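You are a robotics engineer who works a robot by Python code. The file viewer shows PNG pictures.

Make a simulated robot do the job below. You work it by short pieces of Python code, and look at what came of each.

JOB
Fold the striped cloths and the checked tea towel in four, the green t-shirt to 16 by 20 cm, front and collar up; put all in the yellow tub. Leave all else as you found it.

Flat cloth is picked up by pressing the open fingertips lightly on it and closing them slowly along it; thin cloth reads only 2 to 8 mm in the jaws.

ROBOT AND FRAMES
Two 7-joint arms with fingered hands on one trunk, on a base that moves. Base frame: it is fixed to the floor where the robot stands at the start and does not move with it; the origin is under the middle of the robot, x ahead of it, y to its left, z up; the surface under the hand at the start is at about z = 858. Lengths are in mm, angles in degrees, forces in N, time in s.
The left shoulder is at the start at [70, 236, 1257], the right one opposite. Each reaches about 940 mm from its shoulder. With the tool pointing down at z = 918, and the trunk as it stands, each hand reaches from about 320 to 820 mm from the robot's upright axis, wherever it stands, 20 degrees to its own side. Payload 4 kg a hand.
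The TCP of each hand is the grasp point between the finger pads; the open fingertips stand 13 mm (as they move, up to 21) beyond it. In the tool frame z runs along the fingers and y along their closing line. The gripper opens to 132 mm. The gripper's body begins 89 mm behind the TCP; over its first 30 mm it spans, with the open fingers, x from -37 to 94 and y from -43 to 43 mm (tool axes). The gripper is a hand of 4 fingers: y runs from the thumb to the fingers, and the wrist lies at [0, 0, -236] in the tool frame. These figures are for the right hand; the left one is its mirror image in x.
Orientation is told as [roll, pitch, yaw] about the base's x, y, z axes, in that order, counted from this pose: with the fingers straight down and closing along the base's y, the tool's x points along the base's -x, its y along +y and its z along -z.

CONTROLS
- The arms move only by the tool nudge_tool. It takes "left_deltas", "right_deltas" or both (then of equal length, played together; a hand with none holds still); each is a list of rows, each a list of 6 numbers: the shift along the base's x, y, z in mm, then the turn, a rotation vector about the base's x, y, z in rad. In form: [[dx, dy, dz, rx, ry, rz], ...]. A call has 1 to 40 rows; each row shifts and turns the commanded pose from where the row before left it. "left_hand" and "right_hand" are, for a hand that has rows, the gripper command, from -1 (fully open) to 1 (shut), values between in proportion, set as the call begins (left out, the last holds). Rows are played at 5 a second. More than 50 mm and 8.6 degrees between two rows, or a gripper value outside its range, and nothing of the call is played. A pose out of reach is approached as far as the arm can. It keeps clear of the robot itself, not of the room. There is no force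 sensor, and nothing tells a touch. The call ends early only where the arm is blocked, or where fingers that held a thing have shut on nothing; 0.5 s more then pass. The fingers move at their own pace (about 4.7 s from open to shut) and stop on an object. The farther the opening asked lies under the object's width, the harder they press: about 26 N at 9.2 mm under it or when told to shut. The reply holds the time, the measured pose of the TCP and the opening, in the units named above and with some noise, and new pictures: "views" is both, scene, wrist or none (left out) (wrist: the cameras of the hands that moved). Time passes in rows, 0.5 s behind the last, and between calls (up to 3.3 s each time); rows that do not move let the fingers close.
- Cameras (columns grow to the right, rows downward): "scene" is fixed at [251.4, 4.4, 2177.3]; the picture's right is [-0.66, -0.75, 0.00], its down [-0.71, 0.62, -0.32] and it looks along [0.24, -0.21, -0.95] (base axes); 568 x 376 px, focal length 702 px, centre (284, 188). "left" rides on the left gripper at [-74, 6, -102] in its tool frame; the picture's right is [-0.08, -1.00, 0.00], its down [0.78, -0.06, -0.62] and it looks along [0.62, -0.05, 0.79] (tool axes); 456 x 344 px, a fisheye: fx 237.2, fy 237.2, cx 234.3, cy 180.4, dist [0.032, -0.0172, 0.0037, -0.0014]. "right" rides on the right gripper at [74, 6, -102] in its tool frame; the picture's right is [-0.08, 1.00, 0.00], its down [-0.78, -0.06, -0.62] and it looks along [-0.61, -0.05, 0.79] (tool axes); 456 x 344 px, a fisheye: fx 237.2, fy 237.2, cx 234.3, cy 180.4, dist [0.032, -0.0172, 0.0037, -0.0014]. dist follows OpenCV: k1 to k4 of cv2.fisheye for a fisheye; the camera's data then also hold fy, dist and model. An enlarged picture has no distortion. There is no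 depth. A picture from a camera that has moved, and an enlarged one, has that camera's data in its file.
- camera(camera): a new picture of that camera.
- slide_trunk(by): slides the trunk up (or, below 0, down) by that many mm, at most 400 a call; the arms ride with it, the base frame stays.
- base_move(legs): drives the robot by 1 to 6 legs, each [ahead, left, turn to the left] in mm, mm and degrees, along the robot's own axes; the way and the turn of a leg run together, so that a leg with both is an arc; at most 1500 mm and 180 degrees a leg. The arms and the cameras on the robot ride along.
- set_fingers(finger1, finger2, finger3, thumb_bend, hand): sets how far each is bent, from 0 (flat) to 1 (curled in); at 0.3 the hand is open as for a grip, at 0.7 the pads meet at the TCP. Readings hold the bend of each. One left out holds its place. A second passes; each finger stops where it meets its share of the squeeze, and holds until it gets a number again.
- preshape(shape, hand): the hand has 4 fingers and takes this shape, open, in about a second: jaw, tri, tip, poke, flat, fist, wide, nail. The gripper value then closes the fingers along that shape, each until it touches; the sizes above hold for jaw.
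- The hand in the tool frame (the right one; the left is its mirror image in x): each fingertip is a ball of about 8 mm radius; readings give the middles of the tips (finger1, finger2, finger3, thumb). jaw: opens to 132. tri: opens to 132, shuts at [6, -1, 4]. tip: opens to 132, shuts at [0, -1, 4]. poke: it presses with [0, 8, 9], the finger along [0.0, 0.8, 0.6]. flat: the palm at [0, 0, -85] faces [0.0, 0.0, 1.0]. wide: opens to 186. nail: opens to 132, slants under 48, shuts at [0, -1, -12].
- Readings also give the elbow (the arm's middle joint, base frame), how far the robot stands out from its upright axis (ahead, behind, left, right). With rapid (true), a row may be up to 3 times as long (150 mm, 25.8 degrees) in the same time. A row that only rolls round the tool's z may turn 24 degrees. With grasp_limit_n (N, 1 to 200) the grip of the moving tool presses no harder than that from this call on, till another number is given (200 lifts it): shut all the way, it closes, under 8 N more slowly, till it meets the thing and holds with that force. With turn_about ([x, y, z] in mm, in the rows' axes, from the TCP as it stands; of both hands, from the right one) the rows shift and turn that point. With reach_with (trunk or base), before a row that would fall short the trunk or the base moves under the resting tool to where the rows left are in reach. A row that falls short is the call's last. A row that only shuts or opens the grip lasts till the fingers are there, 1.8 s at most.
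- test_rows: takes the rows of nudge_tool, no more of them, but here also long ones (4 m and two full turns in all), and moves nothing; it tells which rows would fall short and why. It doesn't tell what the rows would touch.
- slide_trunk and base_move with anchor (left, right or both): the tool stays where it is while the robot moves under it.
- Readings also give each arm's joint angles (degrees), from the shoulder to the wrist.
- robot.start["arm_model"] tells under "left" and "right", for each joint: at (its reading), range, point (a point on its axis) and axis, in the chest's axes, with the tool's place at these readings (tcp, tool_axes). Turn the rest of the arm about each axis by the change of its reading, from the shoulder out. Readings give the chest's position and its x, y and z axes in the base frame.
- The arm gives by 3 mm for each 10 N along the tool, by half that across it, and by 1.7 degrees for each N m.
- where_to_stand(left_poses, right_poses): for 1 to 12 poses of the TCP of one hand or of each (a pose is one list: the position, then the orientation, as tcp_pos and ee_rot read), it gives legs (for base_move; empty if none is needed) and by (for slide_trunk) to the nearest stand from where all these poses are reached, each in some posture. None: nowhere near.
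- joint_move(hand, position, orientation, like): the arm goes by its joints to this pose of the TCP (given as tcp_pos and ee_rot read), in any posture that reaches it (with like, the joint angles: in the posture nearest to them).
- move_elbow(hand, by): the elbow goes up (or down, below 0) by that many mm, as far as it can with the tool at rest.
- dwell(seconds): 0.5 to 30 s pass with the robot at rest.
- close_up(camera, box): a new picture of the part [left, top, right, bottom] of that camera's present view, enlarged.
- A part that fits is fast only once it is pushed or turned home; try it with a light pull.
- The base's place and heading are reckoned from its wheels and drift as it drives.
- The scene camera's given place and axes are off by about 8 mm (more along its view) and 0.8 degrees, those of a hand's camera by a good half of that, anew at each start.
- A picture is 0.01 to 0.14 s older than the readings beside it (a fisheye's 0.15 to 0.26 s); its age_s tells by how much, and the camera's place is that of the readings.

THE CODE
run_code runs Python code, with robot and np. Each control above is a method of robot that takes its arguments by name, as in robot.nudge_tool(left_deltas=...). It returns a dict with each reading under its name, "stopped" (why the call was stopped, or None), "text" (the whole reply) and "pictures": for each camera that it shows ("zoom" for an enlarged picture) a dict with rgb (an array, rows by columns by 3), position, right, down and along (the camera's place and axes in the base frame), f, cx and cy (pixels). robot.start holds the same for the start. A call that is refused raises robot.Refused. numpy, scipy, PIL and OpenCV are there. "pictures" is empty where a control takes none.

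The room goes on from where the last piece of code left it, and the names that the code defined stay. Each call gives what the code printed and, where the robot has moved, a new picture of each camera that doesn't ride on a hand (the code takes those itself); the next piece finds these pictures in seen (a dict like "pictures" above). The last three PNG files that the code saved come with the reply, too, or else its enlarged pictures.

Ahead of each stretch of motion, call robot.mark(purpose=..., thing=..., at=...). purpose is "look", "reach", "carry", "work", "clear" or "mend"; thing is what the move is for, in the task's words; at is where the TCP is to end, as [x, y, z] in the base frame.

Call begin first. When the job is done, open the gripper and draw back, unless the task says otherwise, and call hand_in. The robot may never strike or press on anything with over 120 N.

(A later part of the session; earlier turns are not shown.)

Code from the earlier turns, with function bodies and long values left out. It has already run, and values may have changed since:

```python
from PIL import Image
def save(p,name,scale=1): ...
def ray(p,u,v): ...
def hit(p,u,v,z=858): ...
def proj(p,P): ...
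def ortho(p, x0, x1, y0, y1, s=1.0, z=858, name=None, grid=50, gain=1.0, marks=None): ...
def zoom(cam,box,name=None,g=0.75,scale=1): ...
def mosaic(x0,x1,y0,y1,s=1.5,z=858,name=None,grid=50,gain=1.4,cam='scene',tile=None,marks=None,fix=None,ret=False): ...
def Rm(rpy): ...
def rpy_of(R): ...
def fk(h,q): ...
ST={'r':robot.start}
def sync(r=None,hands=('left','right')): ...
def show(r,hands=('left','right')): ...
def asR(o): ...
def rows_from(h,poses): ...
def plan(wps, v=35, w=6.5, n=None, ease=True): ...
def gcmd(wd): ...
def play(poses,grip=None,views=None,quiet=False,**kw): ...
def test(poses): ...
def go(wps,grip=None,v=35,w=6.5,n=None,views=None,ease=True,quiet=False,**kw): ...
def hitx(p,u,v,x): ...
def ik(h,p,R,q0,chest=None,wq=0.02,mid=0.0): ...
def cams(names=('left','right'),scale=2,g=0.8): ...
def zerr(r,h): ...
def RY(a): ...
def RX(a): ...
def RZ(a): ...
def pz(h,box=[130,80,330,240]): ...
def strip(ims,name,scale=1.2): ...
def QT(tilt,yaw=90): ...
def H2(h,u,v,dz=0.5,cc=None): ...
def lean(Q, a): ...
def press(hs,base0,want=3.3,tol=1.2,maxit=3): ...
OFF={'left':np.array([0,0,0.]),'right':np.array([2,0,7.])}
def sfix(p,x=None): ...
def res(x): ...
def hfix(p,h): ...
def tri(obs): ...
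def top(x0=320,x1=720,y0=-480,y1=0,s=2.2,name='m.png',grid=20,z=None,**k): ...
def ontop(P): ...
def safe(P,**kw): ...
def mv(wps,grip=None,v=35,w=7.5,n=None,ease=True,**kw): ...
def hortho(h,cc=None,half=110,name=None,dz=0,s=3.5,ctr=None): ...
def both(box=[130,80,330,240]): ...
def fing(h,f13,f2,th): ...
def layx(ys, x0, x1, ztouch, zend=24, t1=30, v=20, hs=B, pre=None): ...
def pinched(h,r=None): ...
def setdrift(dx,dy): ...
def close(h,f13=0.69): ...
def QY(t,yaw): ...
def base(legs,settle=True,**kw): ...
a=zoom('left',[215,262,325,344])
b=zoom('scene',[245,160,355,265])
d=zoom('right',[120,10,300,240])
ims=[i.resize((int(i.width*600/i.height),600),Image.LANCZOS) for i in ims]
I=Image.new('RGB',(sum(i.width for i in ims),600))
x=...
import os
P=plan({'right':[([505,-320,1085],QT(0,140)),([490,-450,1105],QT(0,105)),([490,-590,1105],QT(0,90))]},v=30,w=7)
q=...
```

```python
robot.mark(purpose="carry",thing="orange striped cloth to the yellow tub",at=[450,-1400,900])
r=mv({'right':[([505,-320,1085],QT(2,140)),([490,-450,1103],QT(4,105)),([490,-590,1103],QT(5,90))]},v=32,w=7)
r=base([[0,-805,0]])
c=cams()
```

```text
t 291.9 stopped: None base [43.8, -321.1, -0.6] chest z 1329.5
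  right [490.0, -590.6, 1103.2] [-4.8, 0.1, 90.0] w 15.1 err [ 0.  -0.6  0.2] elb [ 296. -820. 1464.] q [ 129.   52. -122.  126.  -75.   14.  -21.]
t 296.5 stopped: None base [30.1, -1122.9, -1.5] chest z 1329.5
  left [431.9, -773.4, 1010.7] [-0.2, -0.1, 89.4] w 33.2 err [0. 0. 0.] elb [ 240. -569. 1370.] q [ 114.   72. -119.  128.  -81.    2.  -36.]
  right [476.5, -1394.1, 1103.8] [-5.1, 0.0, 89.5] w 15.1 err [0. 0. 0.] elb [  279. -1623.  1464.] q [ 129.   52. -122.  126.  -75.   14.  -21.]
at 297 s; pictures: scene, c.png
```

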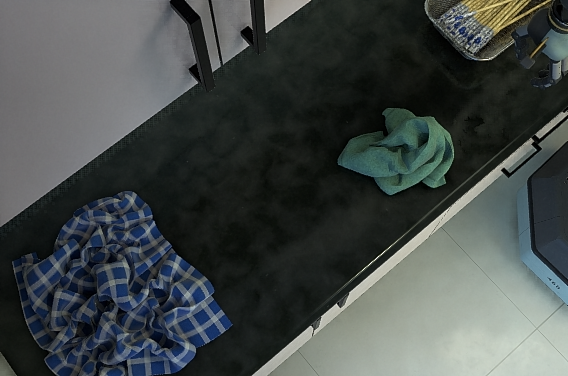

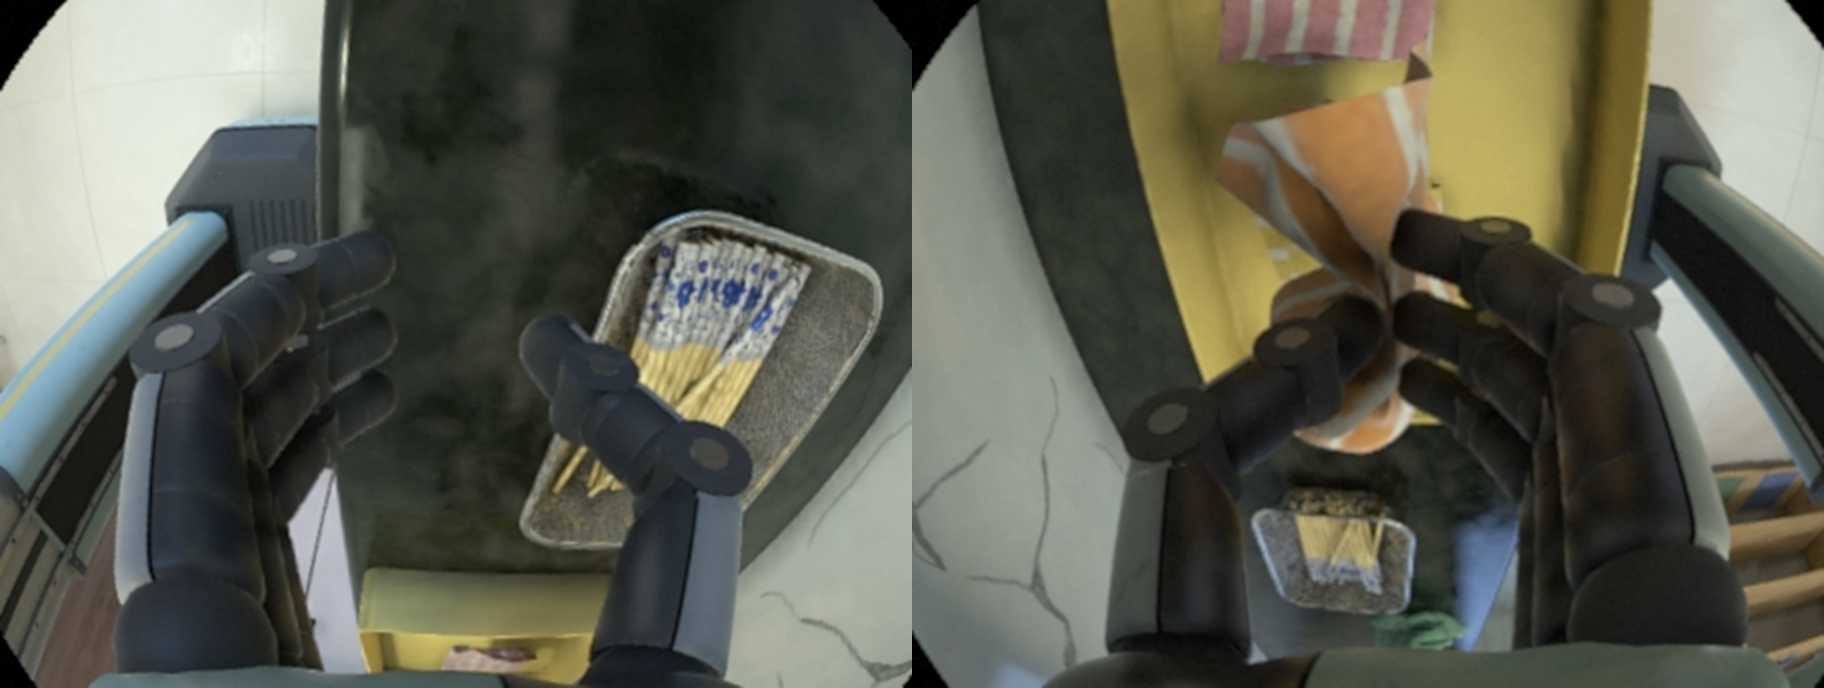

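```python
def Hz(h,u,v,z,cc=None):
    cc=cc or c
    return np.round(hit(cc[h],(u-(912 if h=='right' else 0))/2,v/2,z+OFF[h][2]),1)
print('near rim',[Hz('right',*p,940) for p in [(1650,10),(1645,130),(1622,280)]])
print('far rim',[Hz('right',*p,940) for p in [(1108,10),(1135,170),(1205,380)]])
print('left rim',Hz('right',1430,424,940))
print('pink',Hz('right',1220,60,864),Hz('right',1410,60,864),Hz('right',1435,5,864))
print('yellow',Hz('right',1440,186,864),Hz('right',1262,232,864))
print('left cam rim',Hz('left',359,632,940),Hz('left',595,632,940))
ortho(c['right'],300,700,-1620,-1150,2,z=871,name='o1.png',grid=20,gain=1.2)
zoom('left',[170,275,320,344],'z.png',scale=2)
```

```text
near rim [array([  343. , -1491.2,   947. ]), array([  341.9, -1423.8,   947. ]), array([  342.4, -1328.1,   947. ])]
far rim [array([  634.1, -1521.2,   947. ]), array([  641.2, -1419.3,   947. ]), array([  642.7, -1249.4,   947. ])]
left rim [  468.5 -1202.8   947. ]
pink [  602.1 -1473.7   871. ] [  472.1 -1455.5   871. ] [  453.5 -1492.2   871. ]
yellow [  456.7 -1364.6   871. ] [  596.2 -1337.1   871. ]
left cam rim [  344.4 -1203.8   940. ] [  595.7 -1194.4   940. ]
at 297 s; pictures: o1.png, z.png
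```

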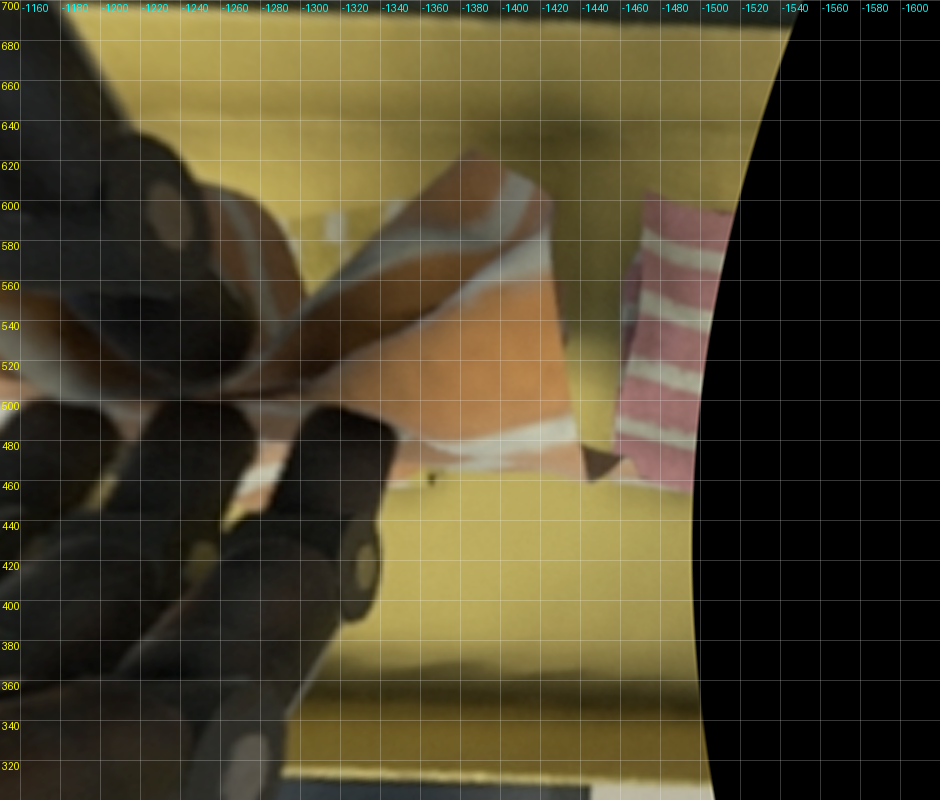

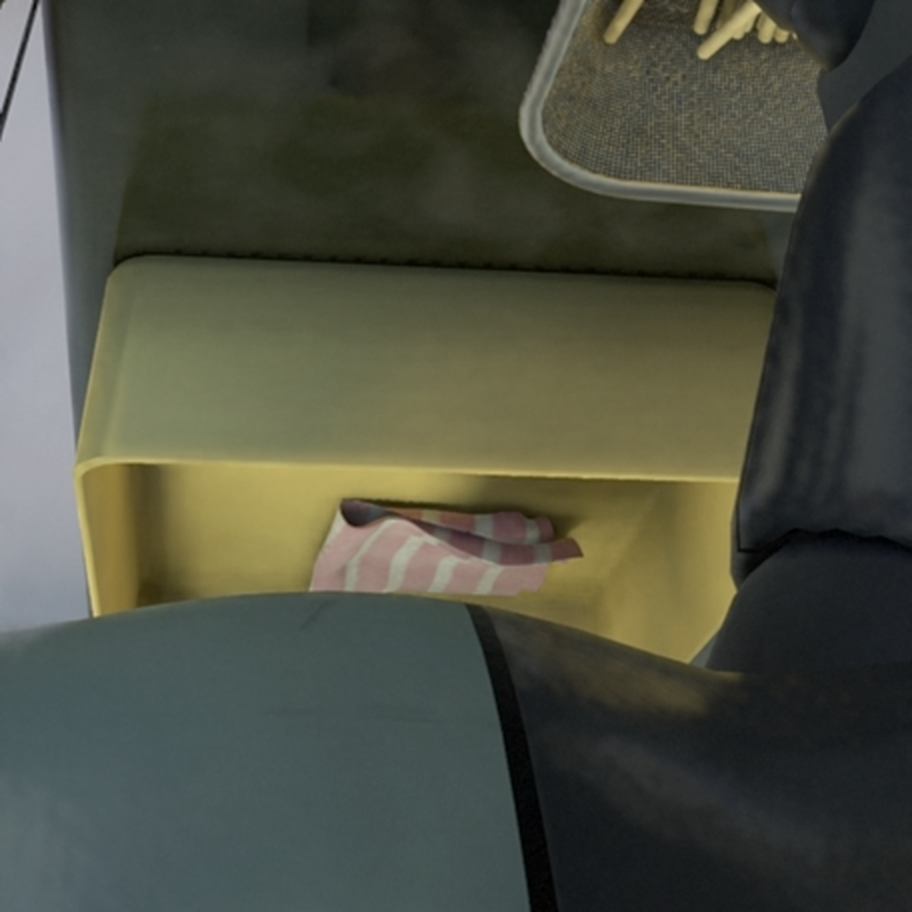

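```python
y=-1400
r=mv({'right':[([550,y,1060],QT(2,90)),([578,y,1008],QT(0,90))]},v=26)
c=cams(('right',)); Image.open('c.png').save('c0.png')
```

```text
t 298.8 stopped: None base [30.0, -1123.1, -1.5] chest z 1328.9
  right [578.1, -1400.8, 1006.9] [-0.1, 0.3, 90.0] w 15.1 err [ 0.1 -0.8 -1.1] elb [  361. -1565.  1422.] q [ 113.   39. -126.   98.  -66.   14.  -35.]
at 299 s; pictures: scene, c.png, c0.png
```

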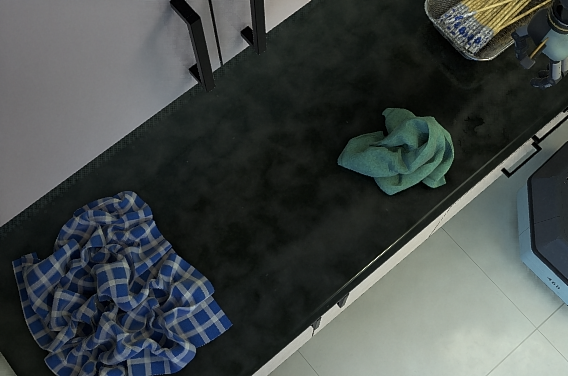

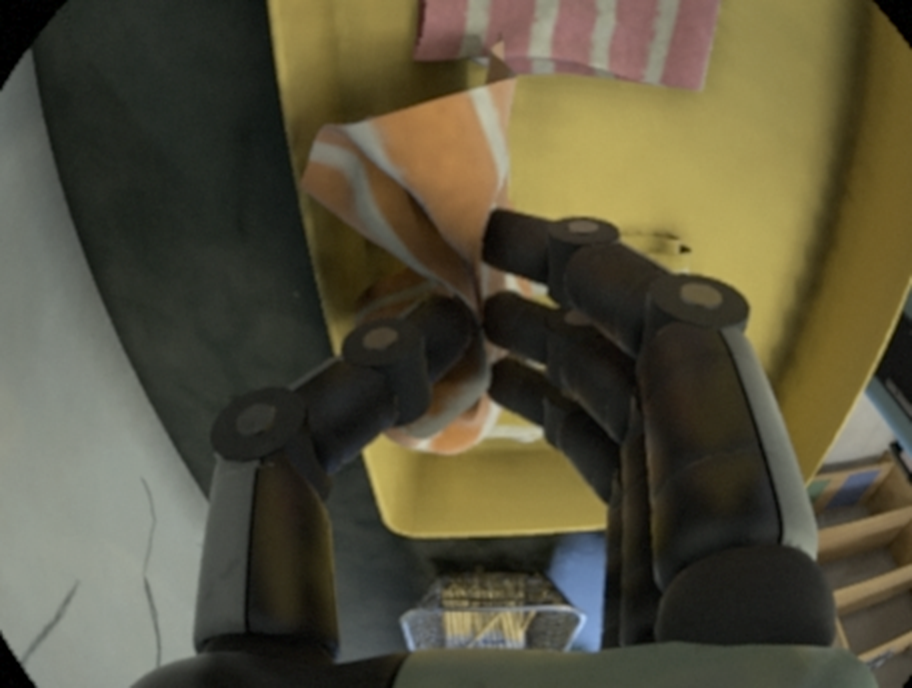

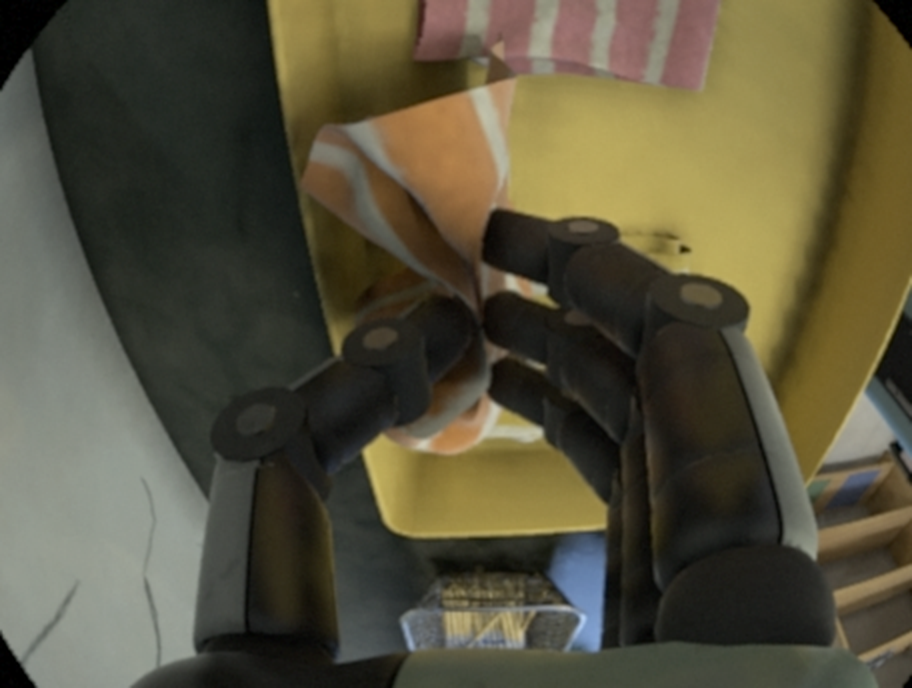

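```python
y=-1394
r=mv({'right':[([577,y,988],QT(0,90)),([553,y,966],QT(6,90)),([508,y,927],QT(16,90)),([468,y,897],QT(24,90))]},v=20)
c=cams(('right',))
```

```text
t 302.2 stopped: None base [30.0, -1123.1, -1.5] chest z 1330.2
  right [467.7, -1394.1, 896.6] [-23.9, 0.2, 89.9] w 15.1 err [-0.3 -0.1 -0.4] elb [  284. -1652.  1315.] q [  91.   60. -124.  130.  -49.  -41.  -34.]
at 302 s; pictures: scene, c.png
```

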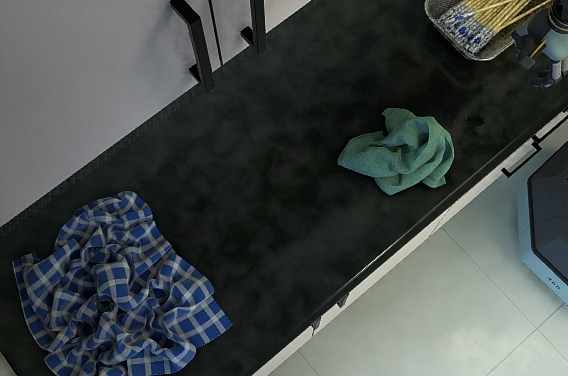

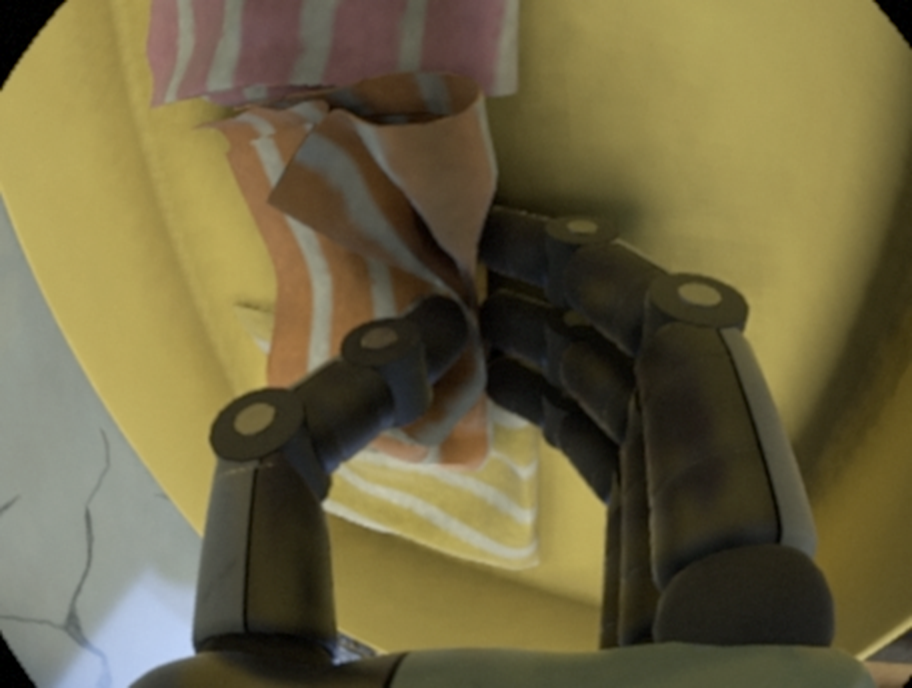

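```python
robot.mark(purpose="clear",thing="orange striped cloth in the tub",at=[470,-1394,1040])
r=robot.nudge_tool(right_deltas=[[0]*6]*2,right_hand=gcmd(32)); ST['r']=r
c=cams(('right',)); Image.open('c.png').save('c0.png')
r=mv({'right':[([452,y,895],QT(17,90)),([434,y,894],QT(8,90))]},v=12)
c=cams(('right',))
```

```text
t 304.9 stopped: None base [30.0, -1123.1, -1.5] chest z 1330.2
  right [434.1, -1394.3, 892.8] [-8.1, 0.1, 89.7] w 30.4 err [ 0.1 -0.3 -1.2] elb [  306. -1637.  1326.] q [  93.   56. -122.  126.  -61.  -22.  -26.]
at 305 s; pictures: scene, c0.png, c.png
```

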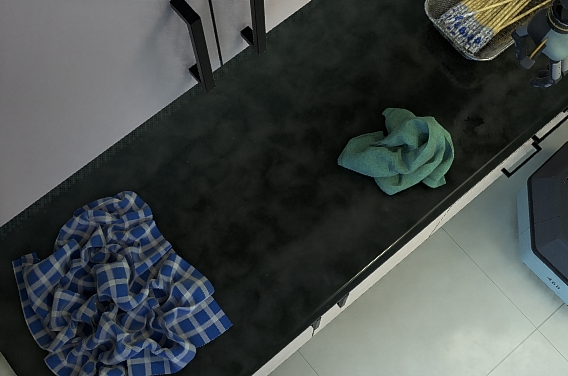

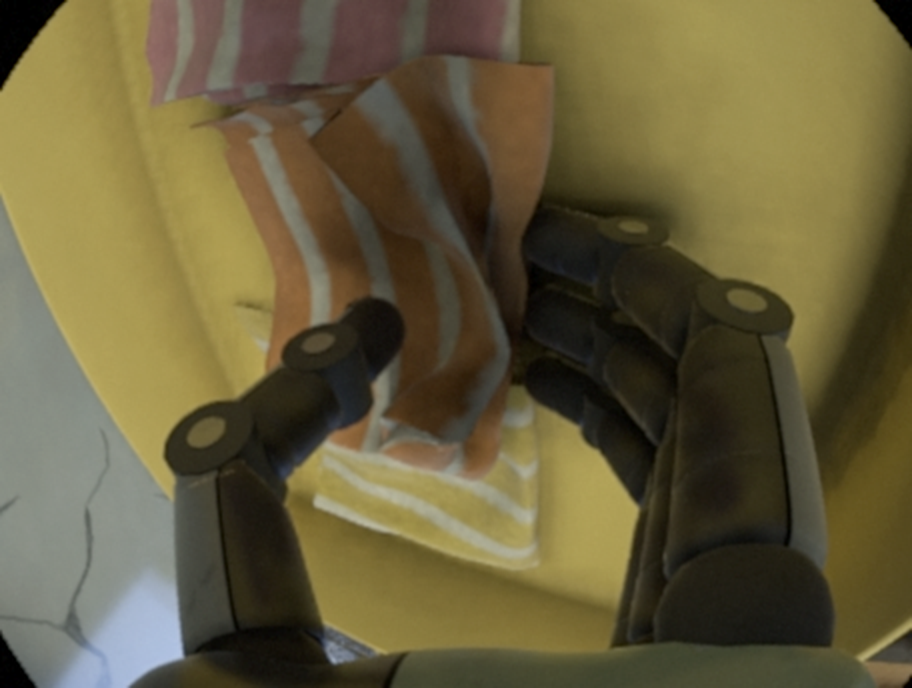

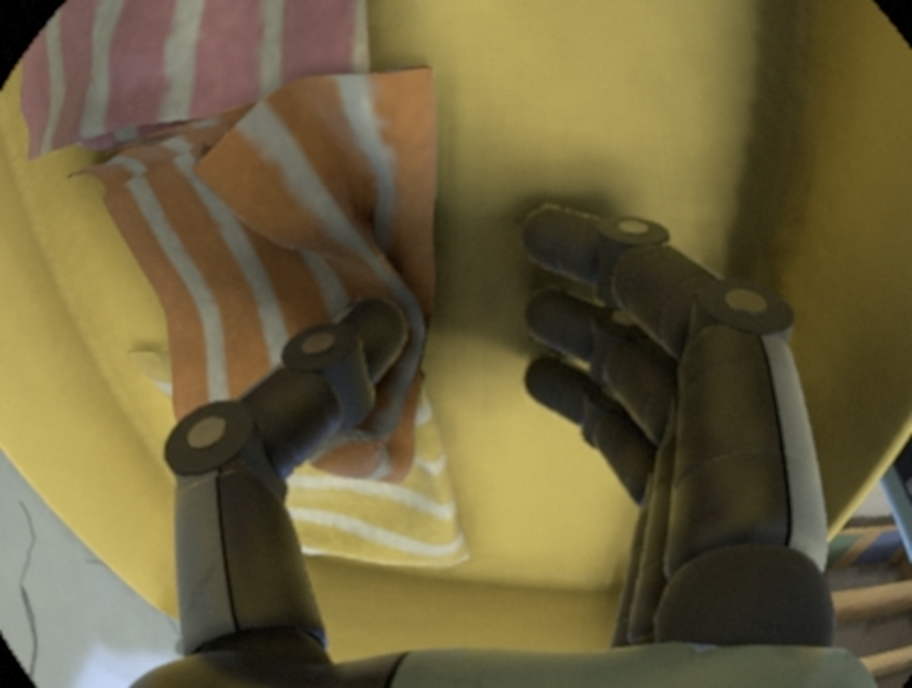

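```python
cA=c
r=mv({'right':[([436,y,915],QT(6,90)),([470,y,975],QT(0,90))]},v=24)
c=cams(('right',))
ortho(c['right'],380,640,-1520,-1260,3.5,z=875,name='o1.png',grid=20,gain=1.2)
zoom('right',[70,40,300,260],'z.png',scale=1.6)
```

```text
t 306.7 stopped: None base [30.0, -1123.1, -1.5] chest z 1324.3
  right [470.1, -1394.4, 974.8] [-0.2, 0.1, 89.8] w 30.4 err [ 0.1 -0.4 -0.2] elb [  320. -1621.  1374.] q [ 106.   52. -117.  120.  -72.    1.  -25.]
at 307 s; pictures: scene, c.png, o1.png, z.png
```

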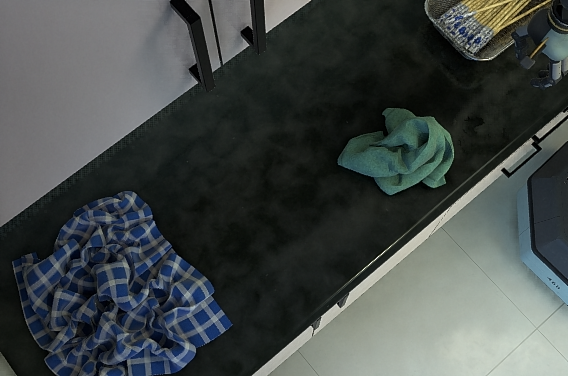

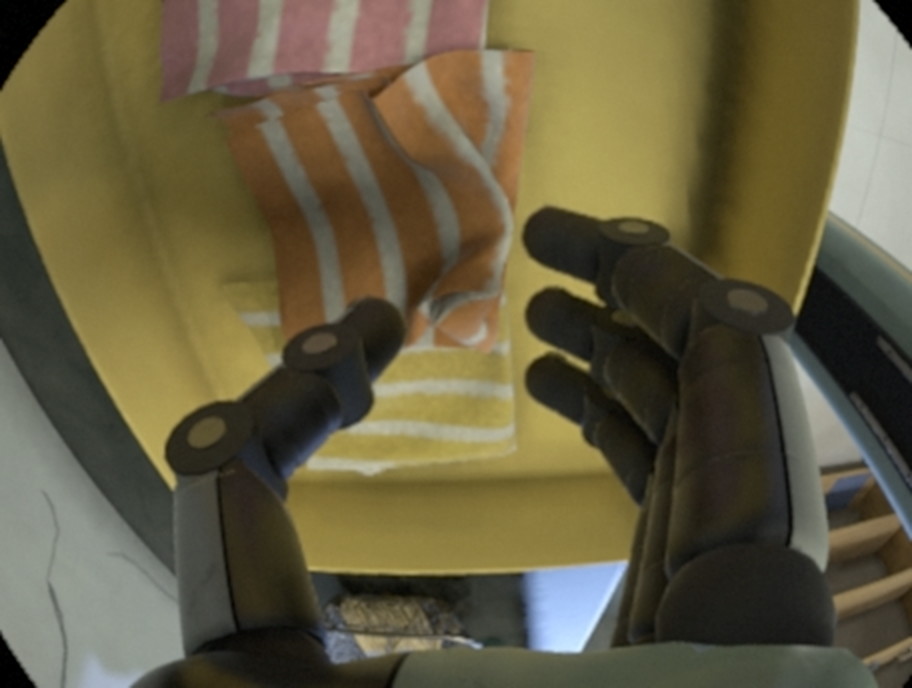

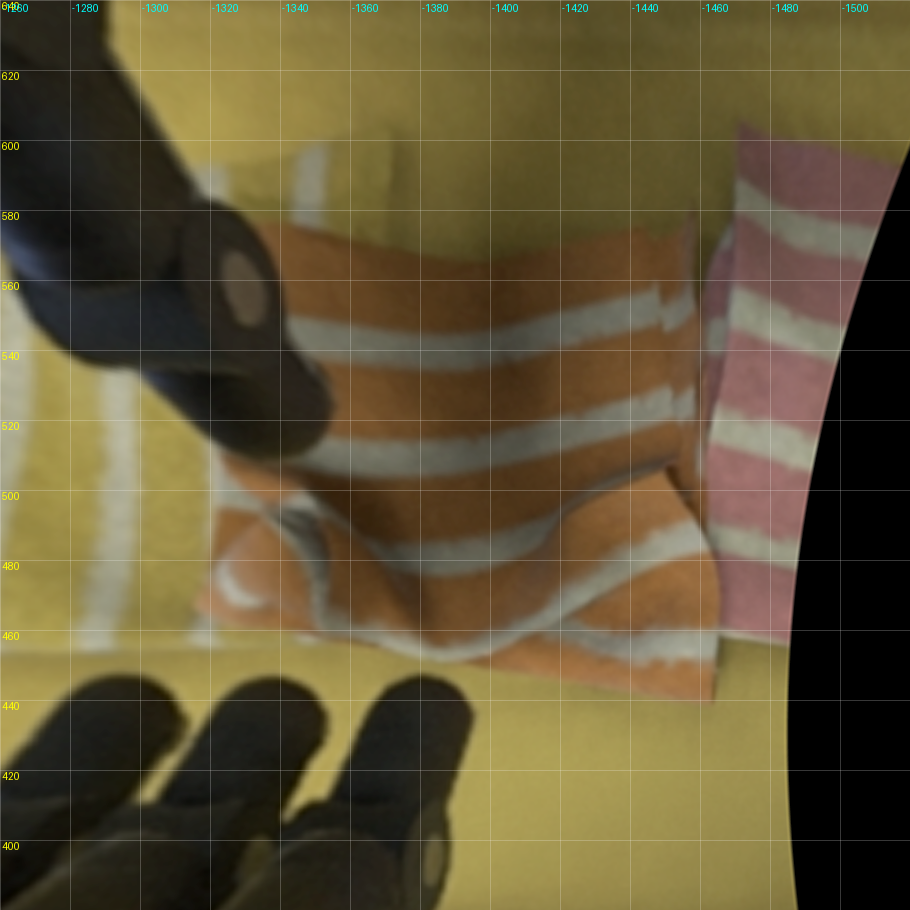

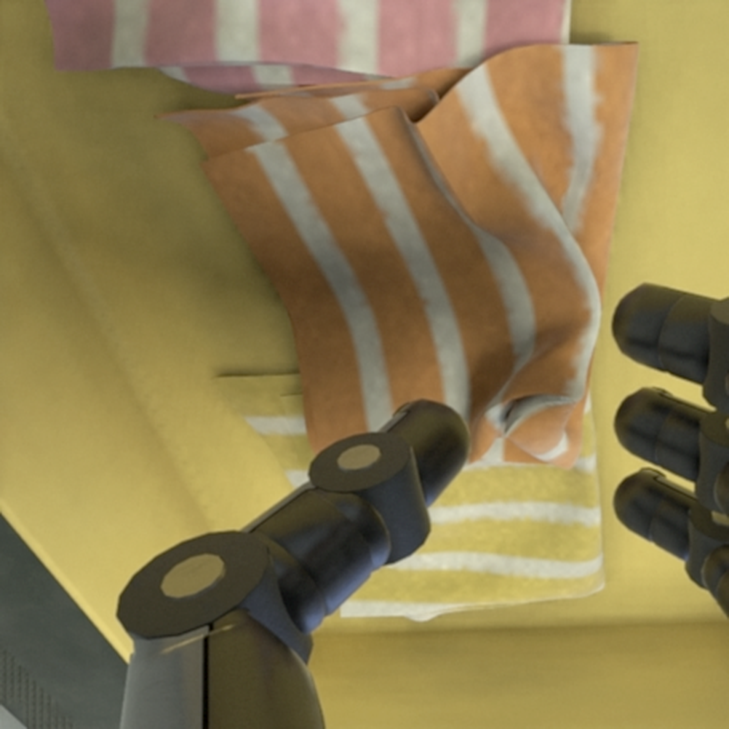

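```python
robot.mark(purpose="mend",thing="orange striped cloth: smooth the ridge at its fold",at=[532,-1402,883])
Q=lean(QT(0,90),3)
r=mv({'right':[([525,-1401,930],Q),([532,-1402,900],None),([532,-1402,882],None)]},grip={'right':14},v=20)
print(r['right_fingertips'],r['right_bend'])
c=cams(('right',))
```

```text
t 308.8 stopped: None base [30.0, -1123.1, -1.5] chest z 1324.7
  right [532.8, -1401.6, 884.6] [2.6, 0.0, 89.9] w 14.1 err [0.8 0.4 2.6] elb [  366. -1578.  1331.] q [  95.   42. -121.   97.  -64.    2.  -37.]
[[23.1, 15.5, 5.9], [0.5, 16.0, 4.9], [-22.6, 15.1, 5.8], [-0.8, -15.3, 2.6]] [0.66, 0.66, 0.66, 0.66]
at 309 s; pictures: scene, c.png
```

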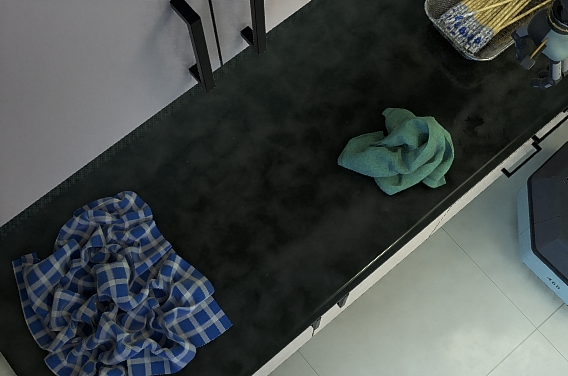

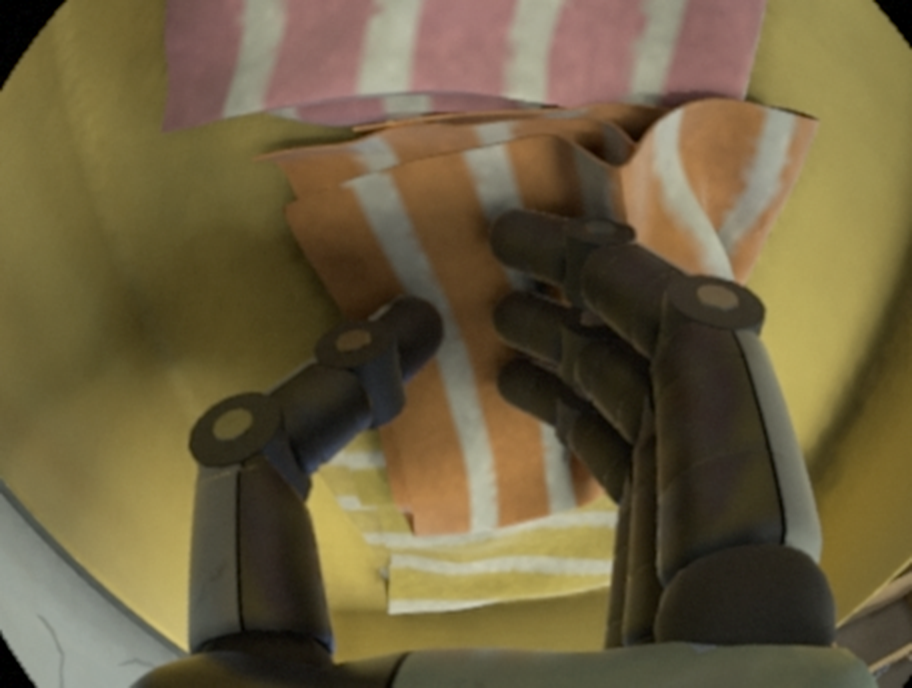

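```python
r=robot.set_fingers(finger1=0.12,finger2=0.12,finger3=0.12,hand='right'); ST['r']=r
print(r['right_fingertips'],r['right_bend'],zerr(r,'right'))
c=cams(('right',))
```

```text
[[23.1, 58.8, 7.0], [-0.3, 61.3, 6.2], [-22.6, 57.1, 6.8], [0.0, -15.3, 3.8]] [0.39, 0.38, 0.4, 0.66] 1.5
at 311 s; pictures: scene, c.png
```

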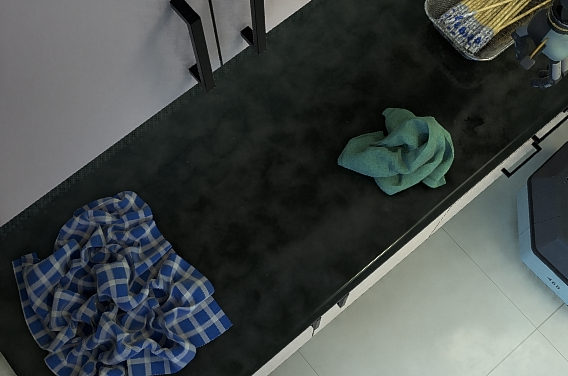

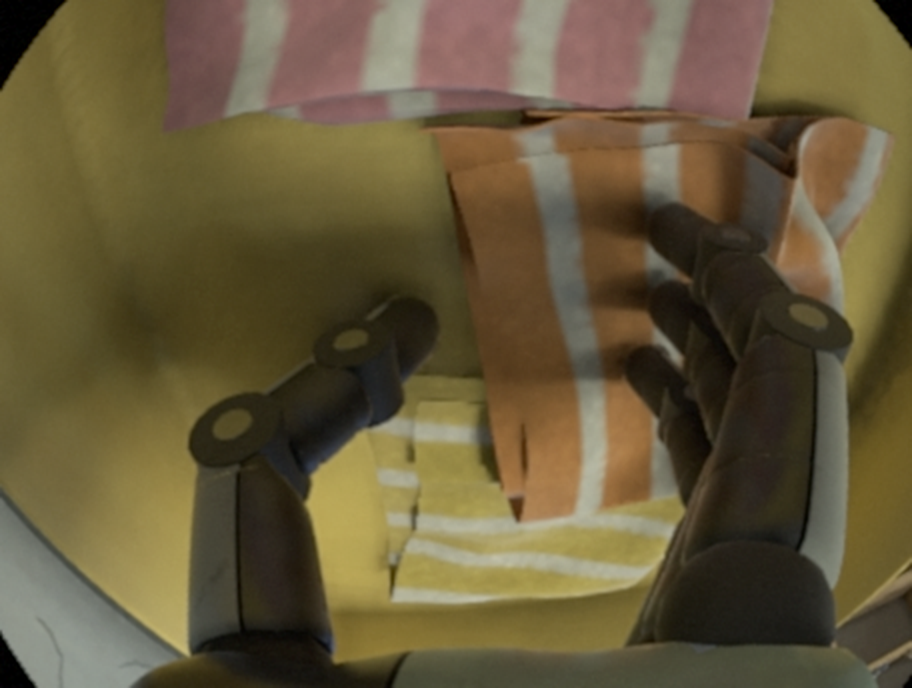

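```python
r=robot.camera(camera='right'); print(r['text'])
c=cams(('right',))
```

```text
taken
at 311 s; pictures: c.png
```

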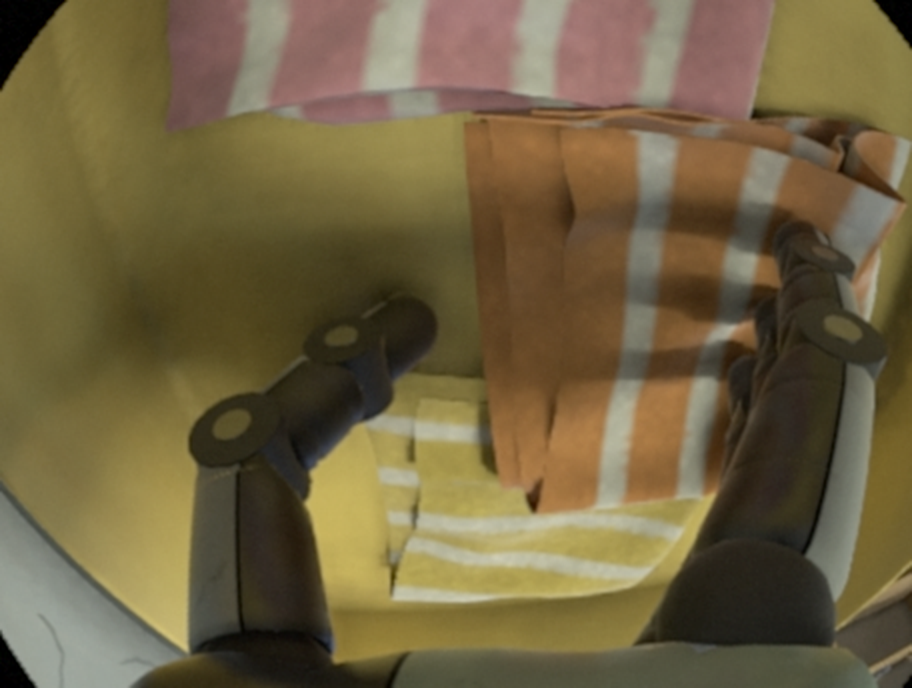

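```python
r=mv({'right':[([532,-1402,905],None),([480,-1385,965],QT(0,90))]},v=24)
print(r['right_fingertips'])
c=cams(('right',))
ortho(c['right'],340,640,-1520,-1220,3,z=875,name='o1.png',grid=20,gain=1.2)
zoom('right',[150,20,380,250],'z.png',scale=2)
```

```text
t 313.0 stopped: None base [30.0, -1123.1, -1.5] chest z 1324.6
  right [479.8, -1385.2, 964.9] [0.0, 0.2, 89.8] w 97.9 err [-0.2 -0.2 -0.1] elb [  332. -1611.  1367.] q [ 103.   50. -116.  117.  -72.    0.  -25.]
[[22.9, 92.7, -5.2], [0.8, 92.8, -4.5], [-22.2, 92.4, -4.8], [0.3, -17.5, 4.8]]
at 313 s; pictures: scene, c.png, o1.png, z.png
```

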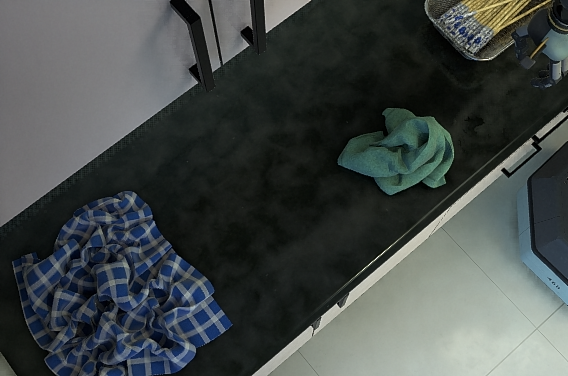

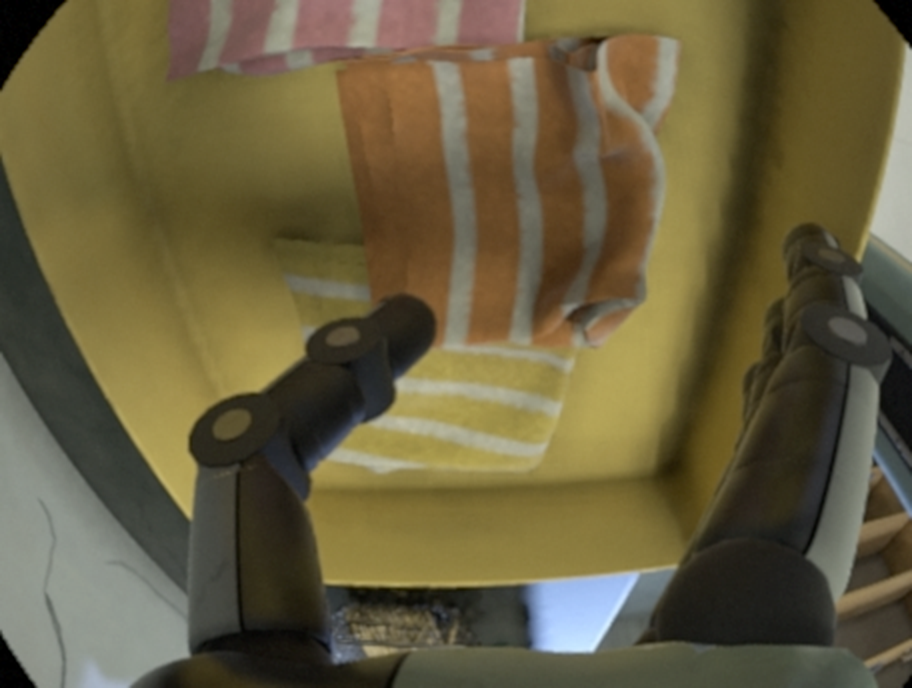

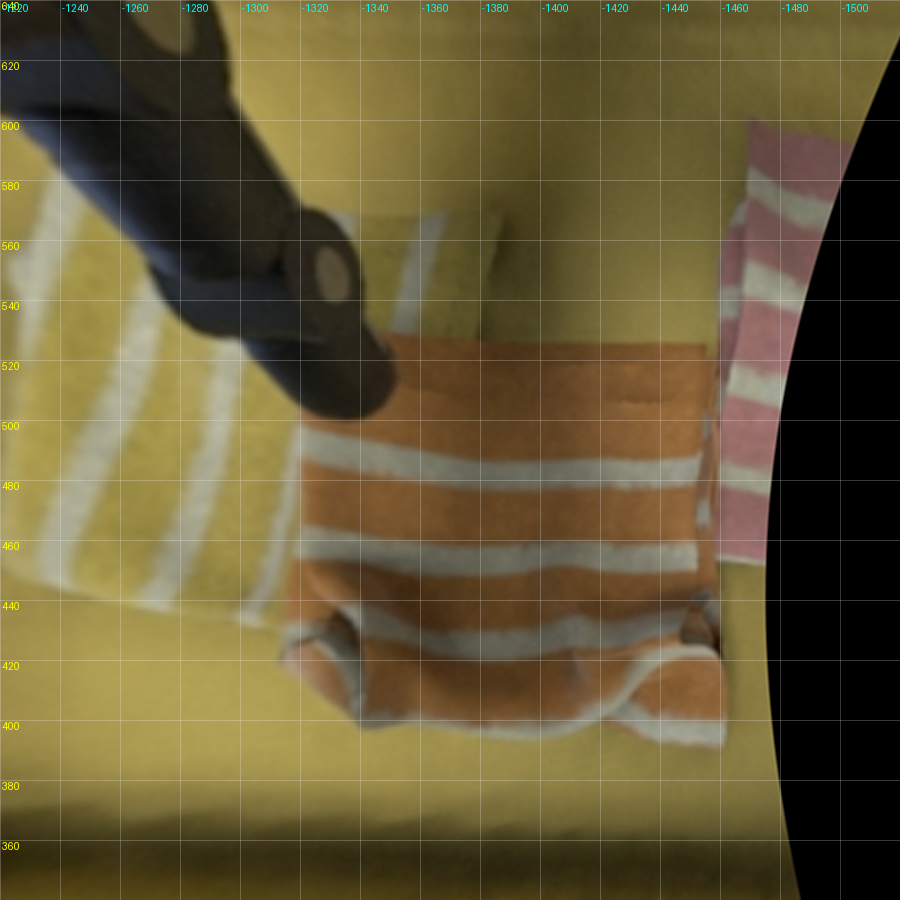

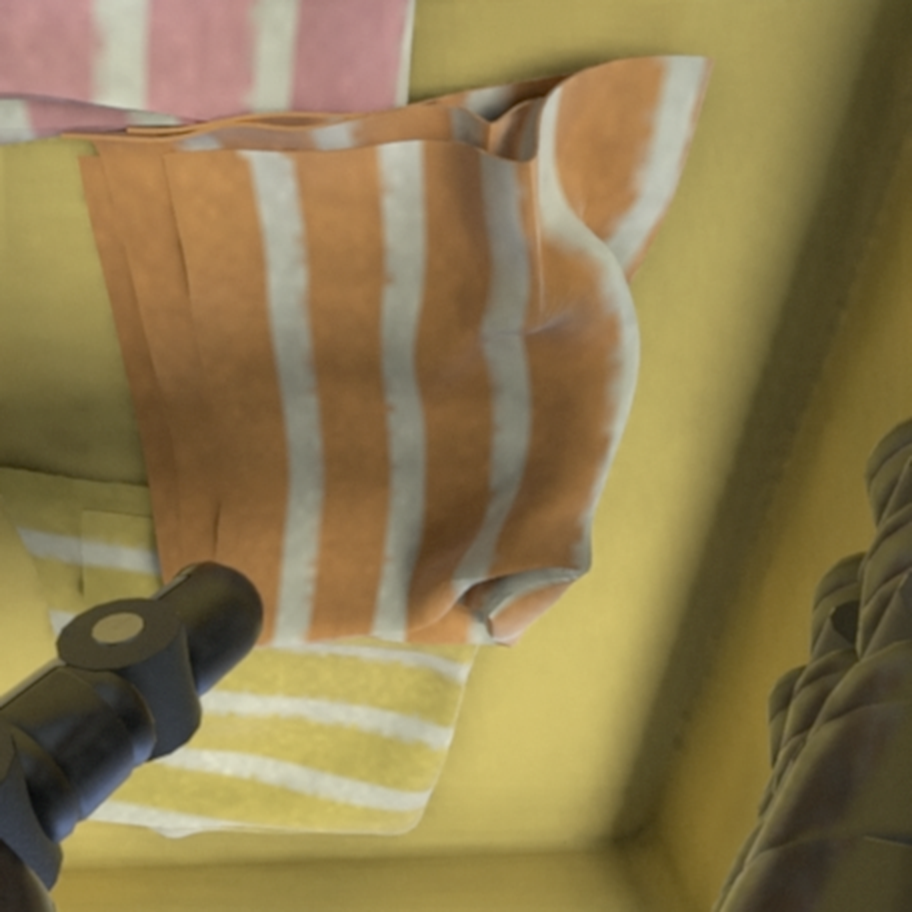

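```python
top(430,850,-90,300,3.2,'towel.png',grid=0)
top(360,620,-650,-370,4.5,'shirt.png',grid=0)
```

```text
at 313 s; pictures: towel.png, shirt.png
```

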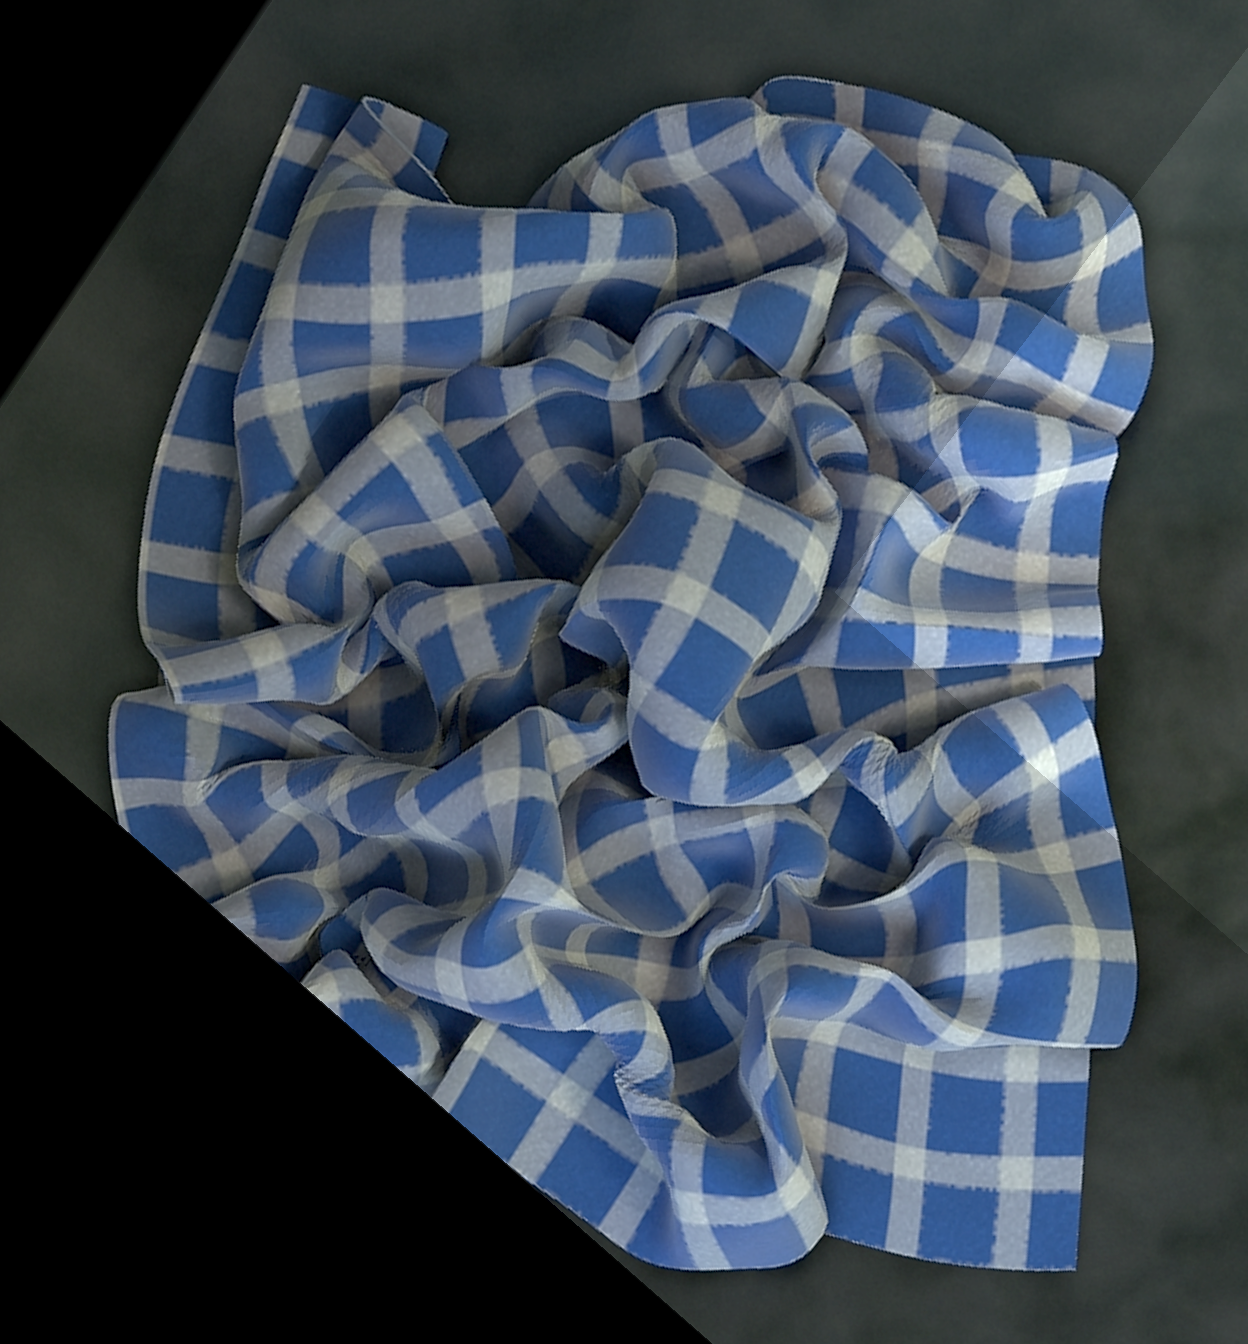

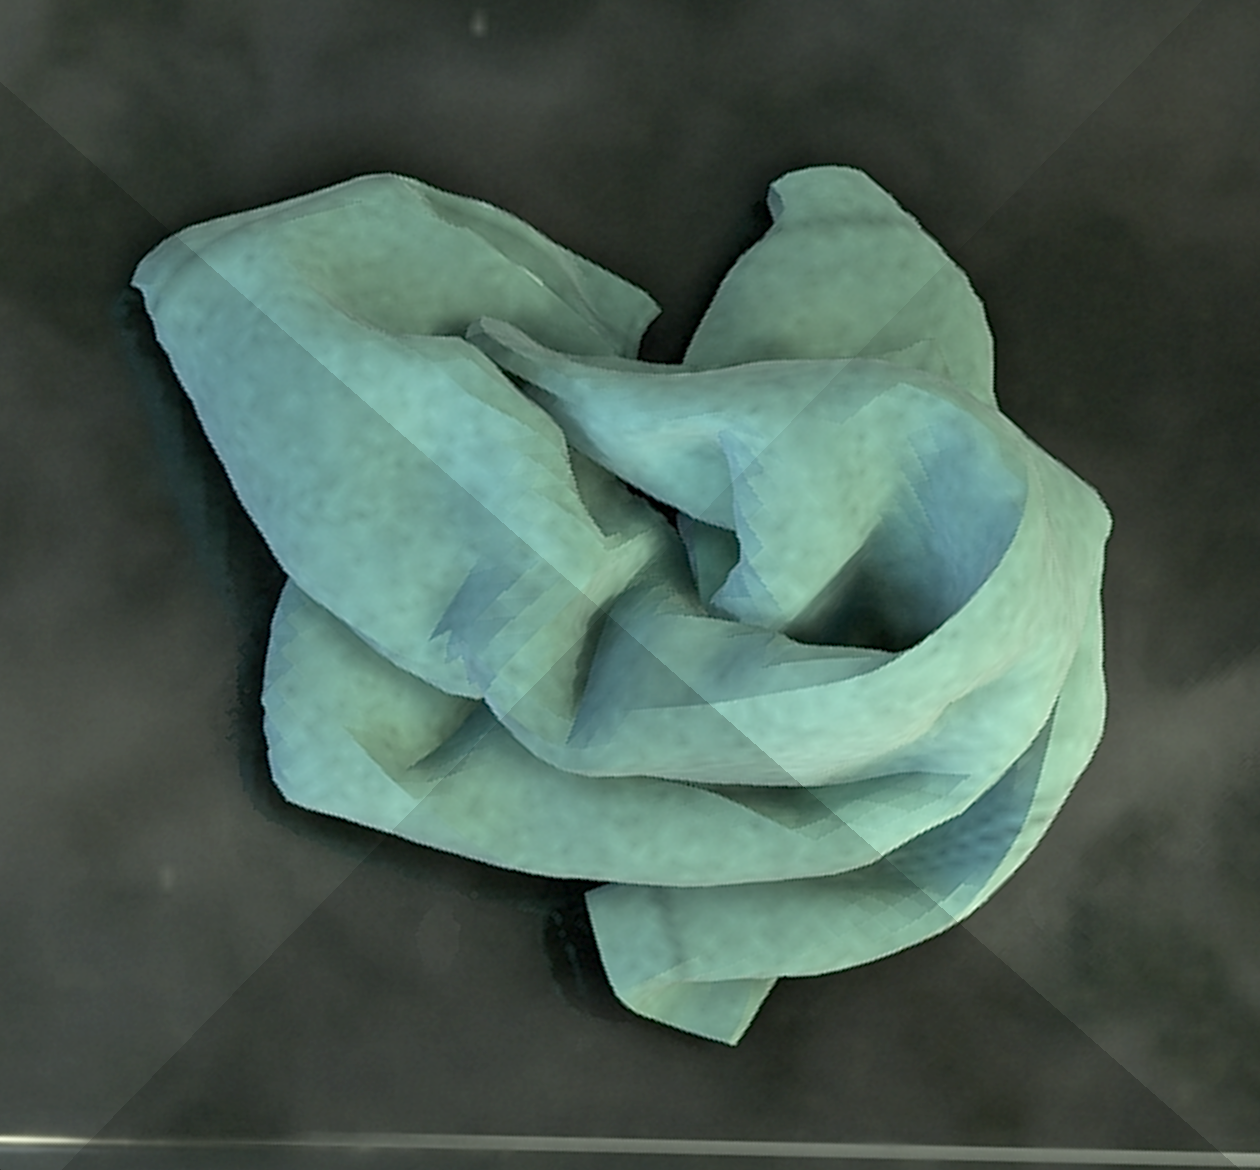

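```python
robot.mark(purpose="reach",thing="checked tea towel, near corners",at=[480,-50,880])
r=mv({'right':[([475,-1350,1020],QT(5,90)),([470,-1290,1030],QT(8,90))],'left':[([445,-830,1022],QT(5,90)),([460,-890,1023],QT(8,90))]},grip={'left':14,'right':14},v=32)
r=base([[-14,1130,1.0]])
c=cams()
```

```text
t 315.4 stopped: None base [30.0, -1123.1, -1.5] chest z 1325.3
  right [470.0, -1289.7, 1029.3] [-7.7, -0.1, 89.8] w 15.5 err [ 0.   0.3 -0.7] elb [  367. -1555.  1422.] q [ 112.   38. -113.  128.  -72.   -0.   -3.]
  left [460.7, -889.5, 1023.2] [-7.7, 0.1, 90.0] w 13.4 err [0.7 0.5 0.2] elb [ 327. -631. 1408.] q [ 115.   53. -118.  134.  -73.   -2.  -11.]
t 324.6 stopped: stopped in leg 1: the robot was blocked (the scanner: something stands in an arm's way); the commanded pose is now the measured one base [33.6, -248.1, -1.1] chest z 1325.1
  left [460.5, -13.5, 1023.1] [-8.0, -0.1, 90.2] w 13.4 err [0. 0. 0.] elb [ 327.  244. 1408.] q [ 115.   53. -118.  134.  -73.   -3.  -11.]
  right [471.3, -414.0, 1029.1] [-8.1, 0.1, 90.0] w 14.5 err [0. 0. 0.] elb [ 369. -679. 1422.] q [ 112.   38. -113.  128.  -72.   -0.   -2.]
at 325 s; pictures: scene, c.png
```

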